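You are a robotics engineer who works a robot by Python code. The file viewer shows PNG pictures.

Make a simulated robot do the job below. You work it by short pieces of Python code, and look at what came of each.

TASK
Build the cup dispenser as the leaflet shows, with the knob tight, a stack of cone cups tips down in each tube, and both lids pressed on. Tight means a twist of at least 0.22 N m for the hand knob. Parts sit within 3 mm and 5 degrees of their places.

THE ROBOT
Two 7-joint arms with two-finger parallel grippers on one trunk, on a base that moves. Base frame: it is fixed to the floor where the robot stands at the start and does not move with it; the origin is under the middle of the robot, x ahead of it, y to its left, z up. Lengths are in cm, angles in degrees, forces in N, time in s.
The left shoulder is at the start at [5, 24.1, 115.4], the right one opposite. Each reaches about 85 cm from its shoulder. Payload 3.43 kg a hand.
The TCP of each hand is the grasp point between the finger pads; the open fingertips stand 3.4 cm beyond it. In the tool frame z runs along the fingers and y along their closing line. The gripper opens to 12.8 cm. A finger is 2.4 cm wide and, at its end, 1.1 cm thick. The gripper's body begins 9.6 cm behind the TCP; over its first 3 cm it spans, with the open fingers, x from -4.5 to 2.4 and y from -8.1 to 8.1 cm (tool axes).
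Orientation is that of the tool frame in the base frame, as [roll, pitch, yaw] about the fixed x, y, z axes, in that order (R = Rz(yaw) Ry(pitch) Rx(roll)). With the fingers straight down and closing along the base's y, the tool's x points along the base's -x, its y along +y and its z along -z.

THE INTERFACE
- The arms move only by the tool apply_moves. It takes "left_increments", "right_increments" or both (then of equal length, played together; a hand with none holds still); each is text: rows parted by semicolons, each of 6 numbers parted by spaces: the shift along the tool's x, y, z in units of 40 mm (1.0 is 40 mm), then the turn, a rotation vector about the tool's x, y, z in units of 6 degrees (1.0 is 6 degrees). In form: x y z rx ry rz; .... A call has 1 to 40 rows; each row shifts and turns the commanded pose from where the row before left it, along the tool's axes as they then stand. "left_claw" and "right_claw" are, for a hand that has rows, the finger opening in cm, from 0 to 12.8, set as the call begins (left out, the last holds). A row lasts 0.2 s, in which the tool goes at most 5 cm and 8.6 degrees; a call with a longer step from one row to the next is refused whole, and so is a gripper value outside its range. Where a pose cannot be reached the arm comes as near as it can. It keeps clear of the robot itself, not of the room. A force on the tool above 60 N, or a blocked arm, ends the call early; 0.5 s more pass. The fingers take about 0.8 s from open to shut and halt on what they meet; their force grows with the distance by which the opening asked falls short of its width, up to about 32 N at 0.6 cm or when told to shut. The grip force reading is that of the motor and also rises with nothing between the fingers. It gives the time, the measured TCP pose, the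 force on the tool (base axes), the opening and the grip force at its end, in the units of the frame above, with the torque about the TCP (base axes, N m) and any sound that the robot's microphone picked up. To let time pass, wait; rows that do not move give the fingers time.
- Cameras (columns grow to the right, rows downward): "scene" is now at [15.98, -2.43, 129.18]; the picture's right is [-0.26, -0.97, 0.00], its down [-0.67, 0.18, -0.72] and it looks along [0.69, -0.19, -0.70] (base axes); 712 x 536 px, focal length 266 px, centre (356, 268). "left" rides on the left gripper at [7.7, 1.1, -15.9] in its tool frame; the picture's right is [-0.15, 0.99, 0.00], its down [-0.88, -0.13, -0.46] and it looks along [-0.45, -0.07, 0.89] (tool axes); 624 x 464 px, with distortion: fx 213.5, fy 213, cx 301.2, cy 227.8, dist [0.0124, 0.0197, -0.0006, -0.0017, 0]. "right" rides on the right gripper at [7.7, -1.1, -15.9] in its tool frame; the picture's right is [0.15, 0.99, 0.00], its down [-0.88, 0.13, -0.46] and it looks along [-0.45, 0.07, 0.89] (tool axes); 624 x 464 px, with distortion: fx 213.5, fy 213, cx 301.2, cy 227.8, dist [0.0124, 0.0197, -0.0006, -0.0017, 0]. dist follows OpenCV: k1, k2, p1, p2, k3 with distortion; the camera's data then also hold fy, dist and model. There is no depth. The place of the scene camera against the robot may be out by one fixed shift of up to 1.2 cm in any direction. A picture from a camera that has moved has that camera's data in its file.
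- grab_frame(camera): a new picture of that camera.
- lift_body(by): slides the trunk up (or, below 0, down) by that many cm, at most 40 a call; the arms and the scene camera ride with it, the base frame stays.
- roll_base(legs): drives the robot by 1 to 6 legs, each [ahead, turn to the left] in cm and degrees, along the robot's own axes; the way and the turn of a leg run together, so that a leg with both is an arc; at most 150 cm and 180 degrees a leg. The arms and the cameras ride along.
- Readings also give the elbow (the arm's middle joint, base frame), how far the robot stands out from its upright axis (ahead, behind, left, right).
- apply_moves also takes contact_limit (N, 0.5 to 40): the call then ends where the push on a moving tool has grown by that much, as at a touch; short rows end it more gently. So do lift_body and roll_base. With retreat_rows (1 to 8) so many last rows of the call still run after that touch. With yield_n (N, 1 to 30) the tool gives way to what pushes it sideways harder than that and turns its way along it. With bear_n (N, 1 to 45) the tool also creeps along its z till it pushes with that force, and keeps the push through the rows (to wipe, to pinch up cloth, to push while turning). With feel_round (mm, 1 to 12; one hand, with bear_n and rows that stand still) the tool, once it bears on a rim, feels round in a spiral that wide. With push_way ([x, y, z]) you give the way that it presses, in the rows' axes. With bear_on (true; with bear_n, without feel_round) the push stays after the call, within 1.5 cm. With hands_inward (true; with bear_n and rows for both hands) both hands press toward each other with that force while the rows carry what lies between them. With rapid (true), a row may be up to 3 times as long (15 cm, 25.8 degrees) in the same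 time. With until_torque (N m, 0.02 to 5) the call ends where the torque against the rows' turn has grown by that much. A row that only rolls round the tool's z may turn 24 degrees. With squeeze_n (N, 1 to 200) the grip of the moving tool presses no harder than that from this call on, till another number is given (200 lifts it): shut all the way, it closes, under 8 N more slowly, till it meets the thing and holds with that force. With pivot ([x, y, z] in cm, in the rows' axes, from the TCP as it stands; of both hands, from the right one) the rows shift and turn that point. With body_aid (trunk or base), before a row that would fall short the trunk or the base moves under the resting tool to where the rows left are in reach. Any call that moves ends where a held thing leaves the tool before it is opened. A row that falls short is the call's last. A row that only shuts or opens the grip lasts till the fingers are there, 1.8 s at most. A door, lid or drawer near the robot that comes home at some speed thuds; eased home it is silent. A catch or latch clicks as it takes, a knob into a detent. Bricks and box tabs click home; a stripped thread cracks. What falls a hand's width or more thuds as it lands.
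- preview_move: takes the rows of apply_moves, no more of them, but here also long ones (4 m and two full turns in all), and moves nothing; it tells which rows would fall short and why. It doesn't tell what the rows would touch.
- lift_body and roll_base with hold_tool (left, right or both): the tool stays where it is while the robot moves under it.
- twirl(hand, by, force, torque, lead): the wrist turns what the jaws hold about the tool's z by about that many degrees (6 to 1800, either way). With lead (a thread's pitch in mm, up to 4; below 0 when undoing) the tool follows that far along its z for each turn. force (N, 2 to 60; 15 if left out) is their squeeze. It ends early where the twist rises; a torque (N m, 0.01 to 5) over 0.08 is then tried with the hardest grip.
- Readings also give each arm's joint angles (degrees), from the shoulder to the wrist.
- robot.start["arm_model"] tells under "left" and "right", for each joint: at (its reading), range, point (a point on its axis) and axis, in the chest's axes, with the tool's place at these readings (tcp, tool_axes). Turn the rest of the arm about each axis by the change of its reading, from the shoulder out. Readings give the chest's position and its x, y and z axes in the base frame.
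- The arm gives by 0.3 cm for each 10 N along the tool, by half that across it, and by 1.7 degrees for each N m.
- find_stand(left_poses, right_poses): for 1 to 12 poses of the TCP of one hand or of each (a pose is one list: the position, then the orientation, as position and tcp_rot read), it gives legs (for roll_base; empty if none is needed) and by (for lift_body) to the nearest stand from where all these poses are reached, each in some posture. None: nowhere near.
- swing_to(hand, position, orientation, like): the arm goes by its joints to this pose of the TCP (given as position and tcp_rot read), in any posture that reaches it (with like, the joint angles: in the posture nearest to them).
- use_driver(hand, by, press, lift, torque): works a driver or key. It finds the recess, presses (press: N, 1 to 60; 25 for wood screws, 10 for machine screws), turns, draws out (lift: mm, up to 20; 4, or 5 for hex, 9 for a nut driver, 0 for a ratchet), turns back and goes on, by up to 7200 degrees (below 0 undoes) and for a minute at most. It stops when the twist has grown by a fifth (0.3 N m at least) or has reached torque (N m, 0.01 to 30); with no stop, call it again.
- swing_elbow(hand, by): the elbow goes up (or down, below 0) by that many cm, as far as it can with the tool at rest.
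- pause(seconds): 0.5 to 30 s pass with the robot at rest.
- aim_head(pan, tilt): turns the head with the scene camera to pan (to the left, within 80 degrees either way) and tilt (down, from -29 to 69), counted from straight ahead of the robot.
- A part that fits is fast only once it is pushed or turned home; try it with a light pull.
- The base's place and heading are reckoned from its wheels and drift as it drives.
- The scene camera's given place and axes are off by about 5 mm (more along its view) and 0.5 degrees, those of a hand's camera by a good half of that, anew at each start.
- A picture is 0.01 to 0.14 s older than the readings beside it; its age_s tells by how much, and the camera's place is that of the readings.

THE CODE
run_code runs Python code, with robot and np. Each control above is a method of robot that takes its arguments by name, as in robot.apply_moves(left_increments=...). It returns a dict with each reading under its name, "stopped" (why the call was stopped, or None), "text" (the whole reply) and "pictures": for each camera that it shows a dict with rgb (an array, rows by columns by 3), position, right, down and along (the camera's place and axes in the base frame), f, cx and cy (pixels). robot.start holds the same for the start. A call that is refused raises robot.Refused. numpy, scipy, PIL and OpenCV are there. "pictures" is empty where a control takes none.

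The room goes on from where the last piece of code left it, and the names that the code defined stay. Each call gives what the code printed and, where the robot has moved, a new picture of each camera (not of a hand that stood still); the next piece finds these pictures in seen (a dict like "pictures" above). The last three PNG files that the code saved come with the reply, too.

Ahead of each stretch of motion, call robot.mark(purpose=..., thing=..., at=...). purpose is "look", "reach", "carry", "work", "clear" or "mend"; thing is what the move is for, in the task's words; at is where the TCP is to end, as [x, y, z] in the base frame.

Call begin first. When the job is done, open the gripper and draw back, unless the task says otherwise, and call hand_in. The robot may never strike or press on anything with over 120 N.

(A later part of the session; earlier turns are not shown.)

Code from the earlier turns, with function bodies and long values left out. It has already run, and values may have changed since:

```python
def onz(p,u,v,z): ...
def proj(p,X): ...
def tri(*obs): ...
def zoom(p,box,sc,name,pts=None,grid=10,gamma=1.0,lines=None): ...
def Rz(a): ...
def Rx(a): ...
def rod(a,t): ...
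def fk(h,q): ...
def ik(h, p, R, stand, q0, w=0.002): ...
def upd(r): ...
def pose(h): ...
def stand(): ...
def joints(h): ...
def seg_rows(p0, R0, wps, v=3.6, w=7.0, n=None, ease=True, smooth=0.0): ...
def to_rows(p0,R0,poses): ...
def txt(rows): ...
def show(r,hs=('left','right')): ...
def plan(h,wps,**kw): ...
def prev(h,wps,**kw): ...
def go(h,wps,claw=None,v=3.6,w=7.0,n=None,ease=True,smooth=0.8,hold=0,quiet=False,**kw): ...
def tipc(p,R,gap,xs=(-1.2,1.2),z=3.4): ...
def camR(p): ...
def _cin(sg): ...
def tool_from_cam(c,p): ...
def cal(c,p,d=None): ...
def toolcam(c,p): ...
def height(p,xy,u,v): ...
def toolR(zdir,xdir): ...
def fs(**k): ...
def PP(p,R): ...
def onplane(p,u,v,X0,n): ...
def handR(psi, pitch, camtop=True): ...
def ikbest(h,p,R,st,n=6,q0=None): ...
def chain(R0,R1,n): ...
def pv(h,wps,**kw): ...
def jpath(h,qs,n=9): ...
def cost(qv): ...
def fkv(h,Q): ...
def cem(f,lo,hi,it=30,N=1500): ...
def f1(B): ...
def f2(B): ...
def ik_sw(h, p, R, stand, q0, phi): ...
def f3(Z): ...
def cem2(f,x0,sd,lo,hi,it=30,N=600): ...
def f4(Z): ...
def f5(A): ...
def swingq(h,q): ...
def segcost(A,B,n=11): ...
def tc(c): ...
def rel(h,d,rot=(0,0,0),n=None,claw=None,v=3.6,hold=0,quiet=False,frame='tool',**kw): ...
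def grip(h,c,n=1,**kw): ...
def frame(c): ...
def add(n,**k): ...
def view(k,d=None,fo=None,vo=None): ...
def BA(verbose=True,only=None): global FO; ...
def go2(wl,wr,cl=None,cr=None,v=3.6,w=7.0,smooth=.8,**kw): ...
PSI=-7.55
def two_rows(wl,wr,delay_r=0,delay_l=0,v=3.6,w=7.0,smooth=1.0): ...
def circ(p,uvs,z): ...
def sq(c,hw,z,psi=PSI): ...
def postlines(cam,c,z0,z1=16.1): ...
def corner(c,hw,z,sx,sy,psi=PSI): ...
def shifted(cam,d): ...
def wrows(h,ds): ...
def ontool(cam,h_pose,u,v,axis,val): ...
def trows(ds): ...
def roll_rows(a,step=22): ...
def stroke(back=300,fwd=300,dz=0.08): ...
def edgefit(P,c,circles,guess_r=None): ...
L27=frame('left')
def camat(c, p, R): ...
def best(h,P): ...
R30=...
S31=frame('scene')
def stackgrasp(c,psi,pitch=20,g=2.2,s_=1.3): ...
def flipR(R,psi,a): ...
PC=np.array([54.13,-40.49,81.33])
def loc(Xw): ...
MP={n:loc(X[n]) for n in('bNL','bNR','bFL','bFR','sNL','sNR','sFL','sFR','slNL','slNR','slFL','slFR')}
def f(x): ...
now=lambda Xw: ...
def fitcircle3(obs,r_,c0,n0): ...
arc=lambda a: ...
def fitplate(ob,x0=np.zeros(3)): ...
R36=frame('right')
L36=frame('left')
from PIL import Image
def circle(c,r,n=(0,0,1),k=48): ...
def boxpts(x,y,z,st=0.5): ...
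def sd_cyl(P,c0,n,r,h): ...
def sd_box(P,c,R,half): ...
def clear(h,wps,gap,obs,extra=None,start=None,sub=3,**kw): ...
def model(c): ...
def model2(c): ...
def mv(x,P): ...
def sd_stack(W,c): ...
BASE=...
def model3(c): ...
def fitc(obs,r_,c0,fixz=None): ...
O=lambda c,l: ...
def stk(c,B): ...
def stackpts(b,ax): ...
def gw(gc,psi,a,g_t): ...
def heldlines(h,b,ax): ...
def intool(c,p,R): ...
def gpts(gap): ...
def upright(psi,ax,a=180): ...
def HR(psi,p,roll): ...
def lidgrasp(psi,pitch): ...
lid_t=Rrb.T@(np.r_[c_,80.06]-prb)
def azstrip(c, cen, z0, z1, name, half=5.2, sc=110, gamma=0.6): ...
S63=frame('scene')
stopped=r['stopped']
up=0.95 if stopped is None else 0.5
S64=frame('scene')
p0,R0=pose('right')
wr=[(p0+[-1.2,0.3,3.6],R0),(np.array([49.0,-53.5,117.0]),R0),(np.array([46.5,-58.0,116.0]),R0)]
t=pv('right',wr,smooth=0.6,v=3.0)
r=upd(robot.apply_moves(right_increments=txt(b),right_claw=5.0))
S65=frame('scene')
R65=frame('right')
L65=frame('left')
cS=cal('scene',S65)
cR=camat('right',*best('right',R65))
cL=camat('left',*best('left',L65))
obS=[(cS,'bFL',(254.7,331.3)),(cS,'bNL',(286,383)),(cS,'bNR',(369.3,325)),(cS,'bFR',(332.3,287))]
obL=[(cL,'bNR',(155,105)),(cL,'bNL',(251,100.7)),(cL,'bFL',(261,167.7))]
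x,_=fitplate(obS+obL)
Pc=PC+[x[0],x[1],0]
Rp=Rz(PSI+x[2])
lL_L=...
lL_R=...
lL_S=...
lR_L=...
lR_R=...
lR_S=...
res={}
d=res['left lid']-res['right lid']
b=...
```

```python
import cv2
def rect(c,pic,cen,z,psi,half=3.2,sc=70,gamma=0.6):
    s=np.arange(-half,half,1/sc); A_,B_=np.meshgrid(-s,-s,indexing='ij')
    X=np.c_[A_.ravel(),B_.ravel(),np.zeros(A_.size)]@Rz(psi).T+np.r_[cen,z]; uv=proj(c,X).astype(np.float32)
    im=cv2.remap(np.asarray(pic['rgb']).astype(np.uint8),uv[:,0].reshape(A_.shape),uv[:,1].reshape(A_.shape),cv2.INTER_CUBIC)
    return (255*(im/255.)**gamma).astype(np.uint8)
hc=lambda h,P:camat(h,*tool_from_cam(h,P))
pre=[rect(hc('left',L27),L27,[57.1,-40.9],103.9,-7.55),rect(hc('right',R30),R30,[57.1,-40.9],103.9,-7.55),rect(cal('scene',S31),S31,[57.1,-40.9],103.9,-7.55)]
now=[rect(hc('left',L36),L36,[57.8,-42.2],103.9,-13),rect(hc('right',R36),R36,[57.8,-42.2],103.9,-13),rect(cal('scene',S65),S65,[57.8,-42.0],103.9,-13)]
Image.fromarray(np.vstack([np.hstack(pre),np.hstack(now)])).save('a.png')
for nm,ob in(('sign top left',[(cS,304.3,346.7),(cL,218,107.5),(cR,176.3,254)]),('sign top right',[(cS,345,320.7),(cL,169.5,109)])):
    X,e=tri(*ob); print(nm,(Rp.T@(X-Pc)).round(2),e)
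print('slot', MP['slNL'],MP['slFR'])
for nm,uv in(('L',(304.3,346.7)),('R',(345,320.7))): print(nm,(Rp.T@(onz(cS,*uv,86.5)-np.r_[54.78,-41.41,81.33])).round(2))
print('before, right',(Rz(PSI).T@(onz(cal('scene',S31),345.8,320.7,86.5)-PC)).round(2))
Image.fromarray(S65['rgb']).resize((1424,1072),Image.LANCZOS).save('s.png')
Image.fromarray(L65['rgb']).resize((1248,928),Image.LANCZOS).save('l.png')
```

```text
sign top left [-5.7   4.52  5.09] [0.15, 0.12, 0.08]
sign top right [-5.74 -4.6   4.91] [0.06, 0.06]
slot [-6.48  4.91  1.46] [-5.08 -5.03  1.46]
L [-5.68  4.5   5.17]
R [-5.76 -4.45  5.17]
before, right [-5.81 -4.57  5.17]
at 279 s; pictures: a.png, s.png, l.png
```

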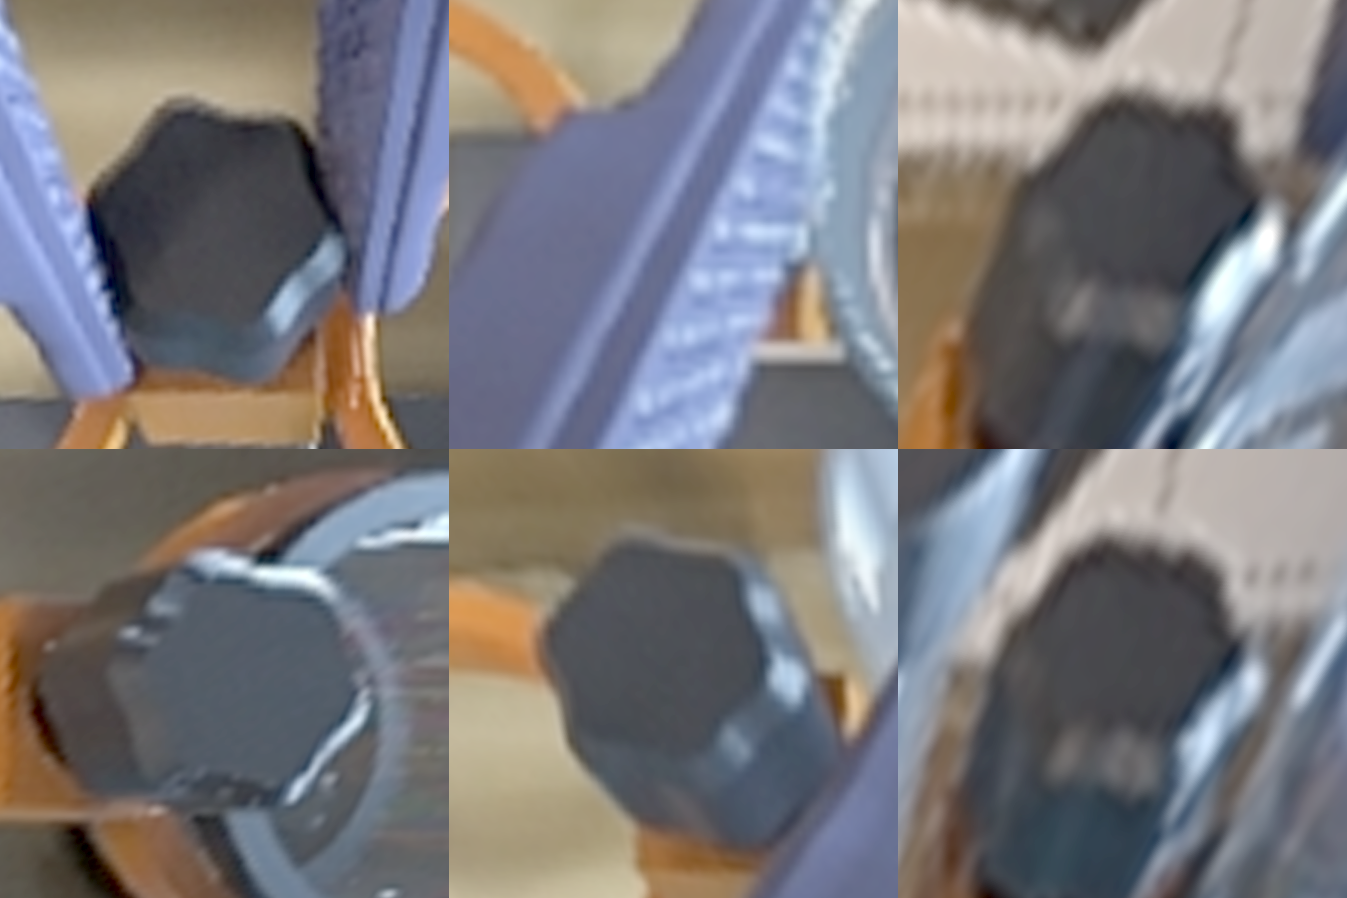

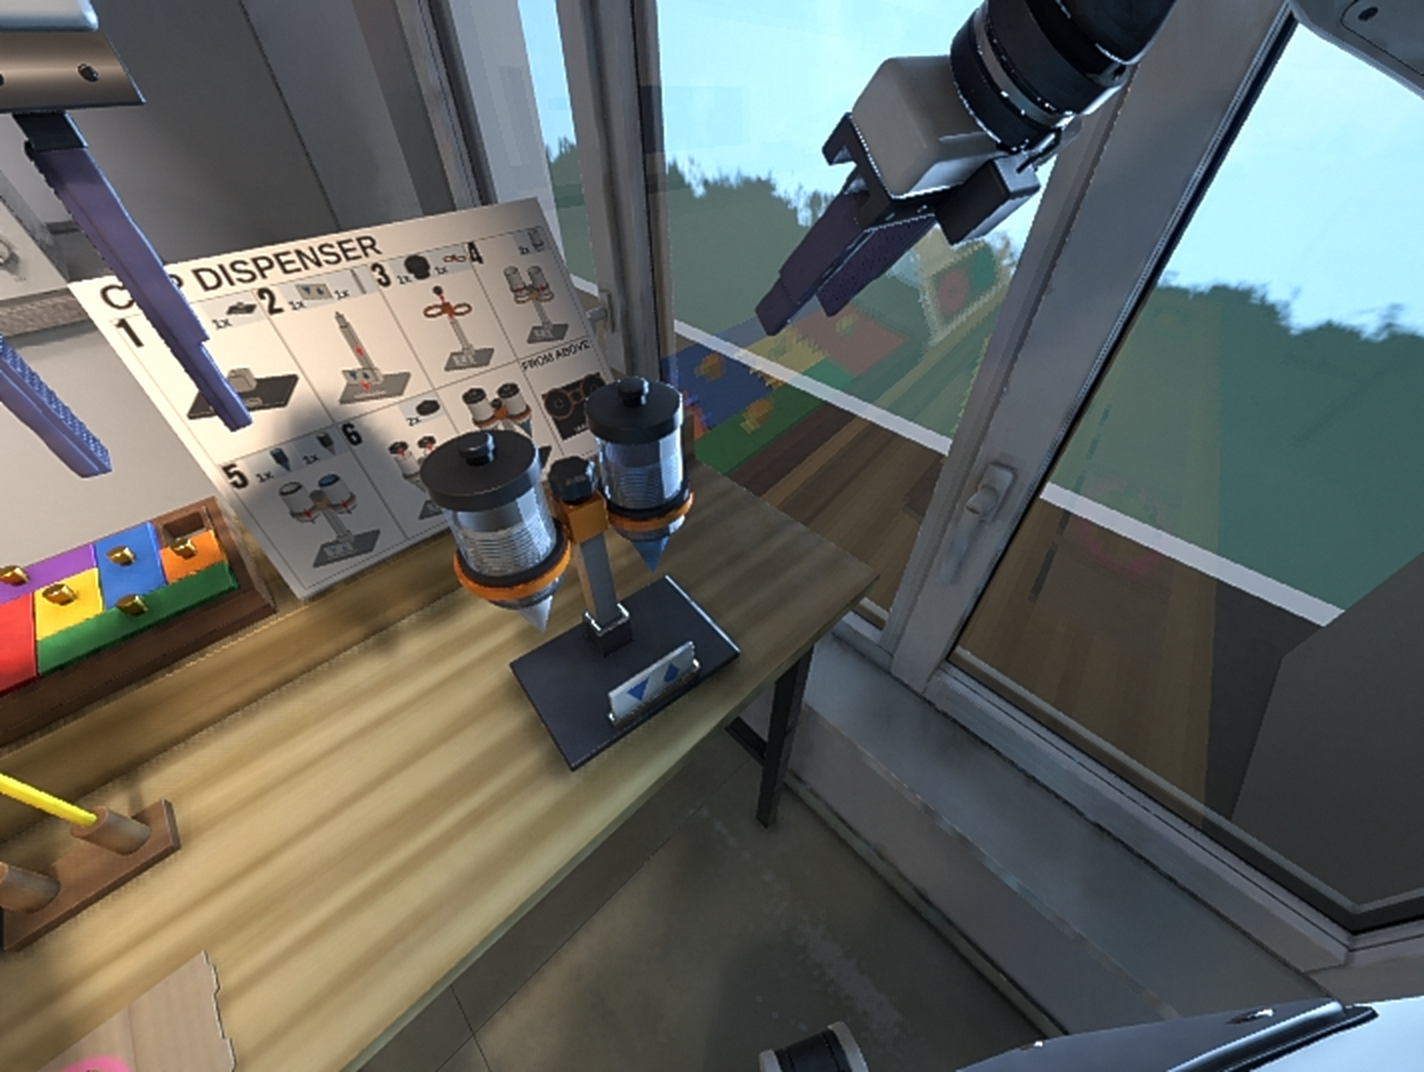

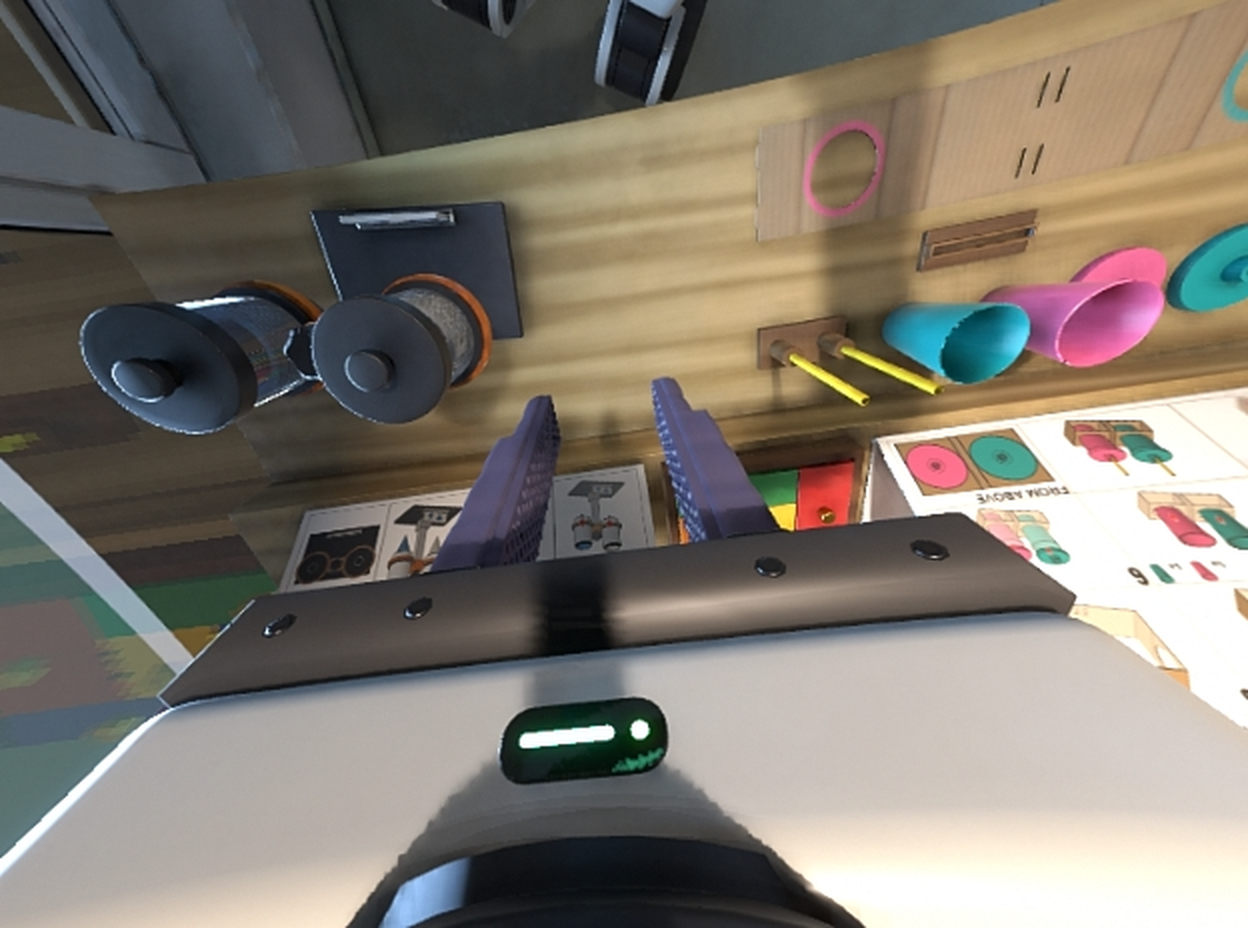

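Request:
hand_in()

```text
Handed in.
```

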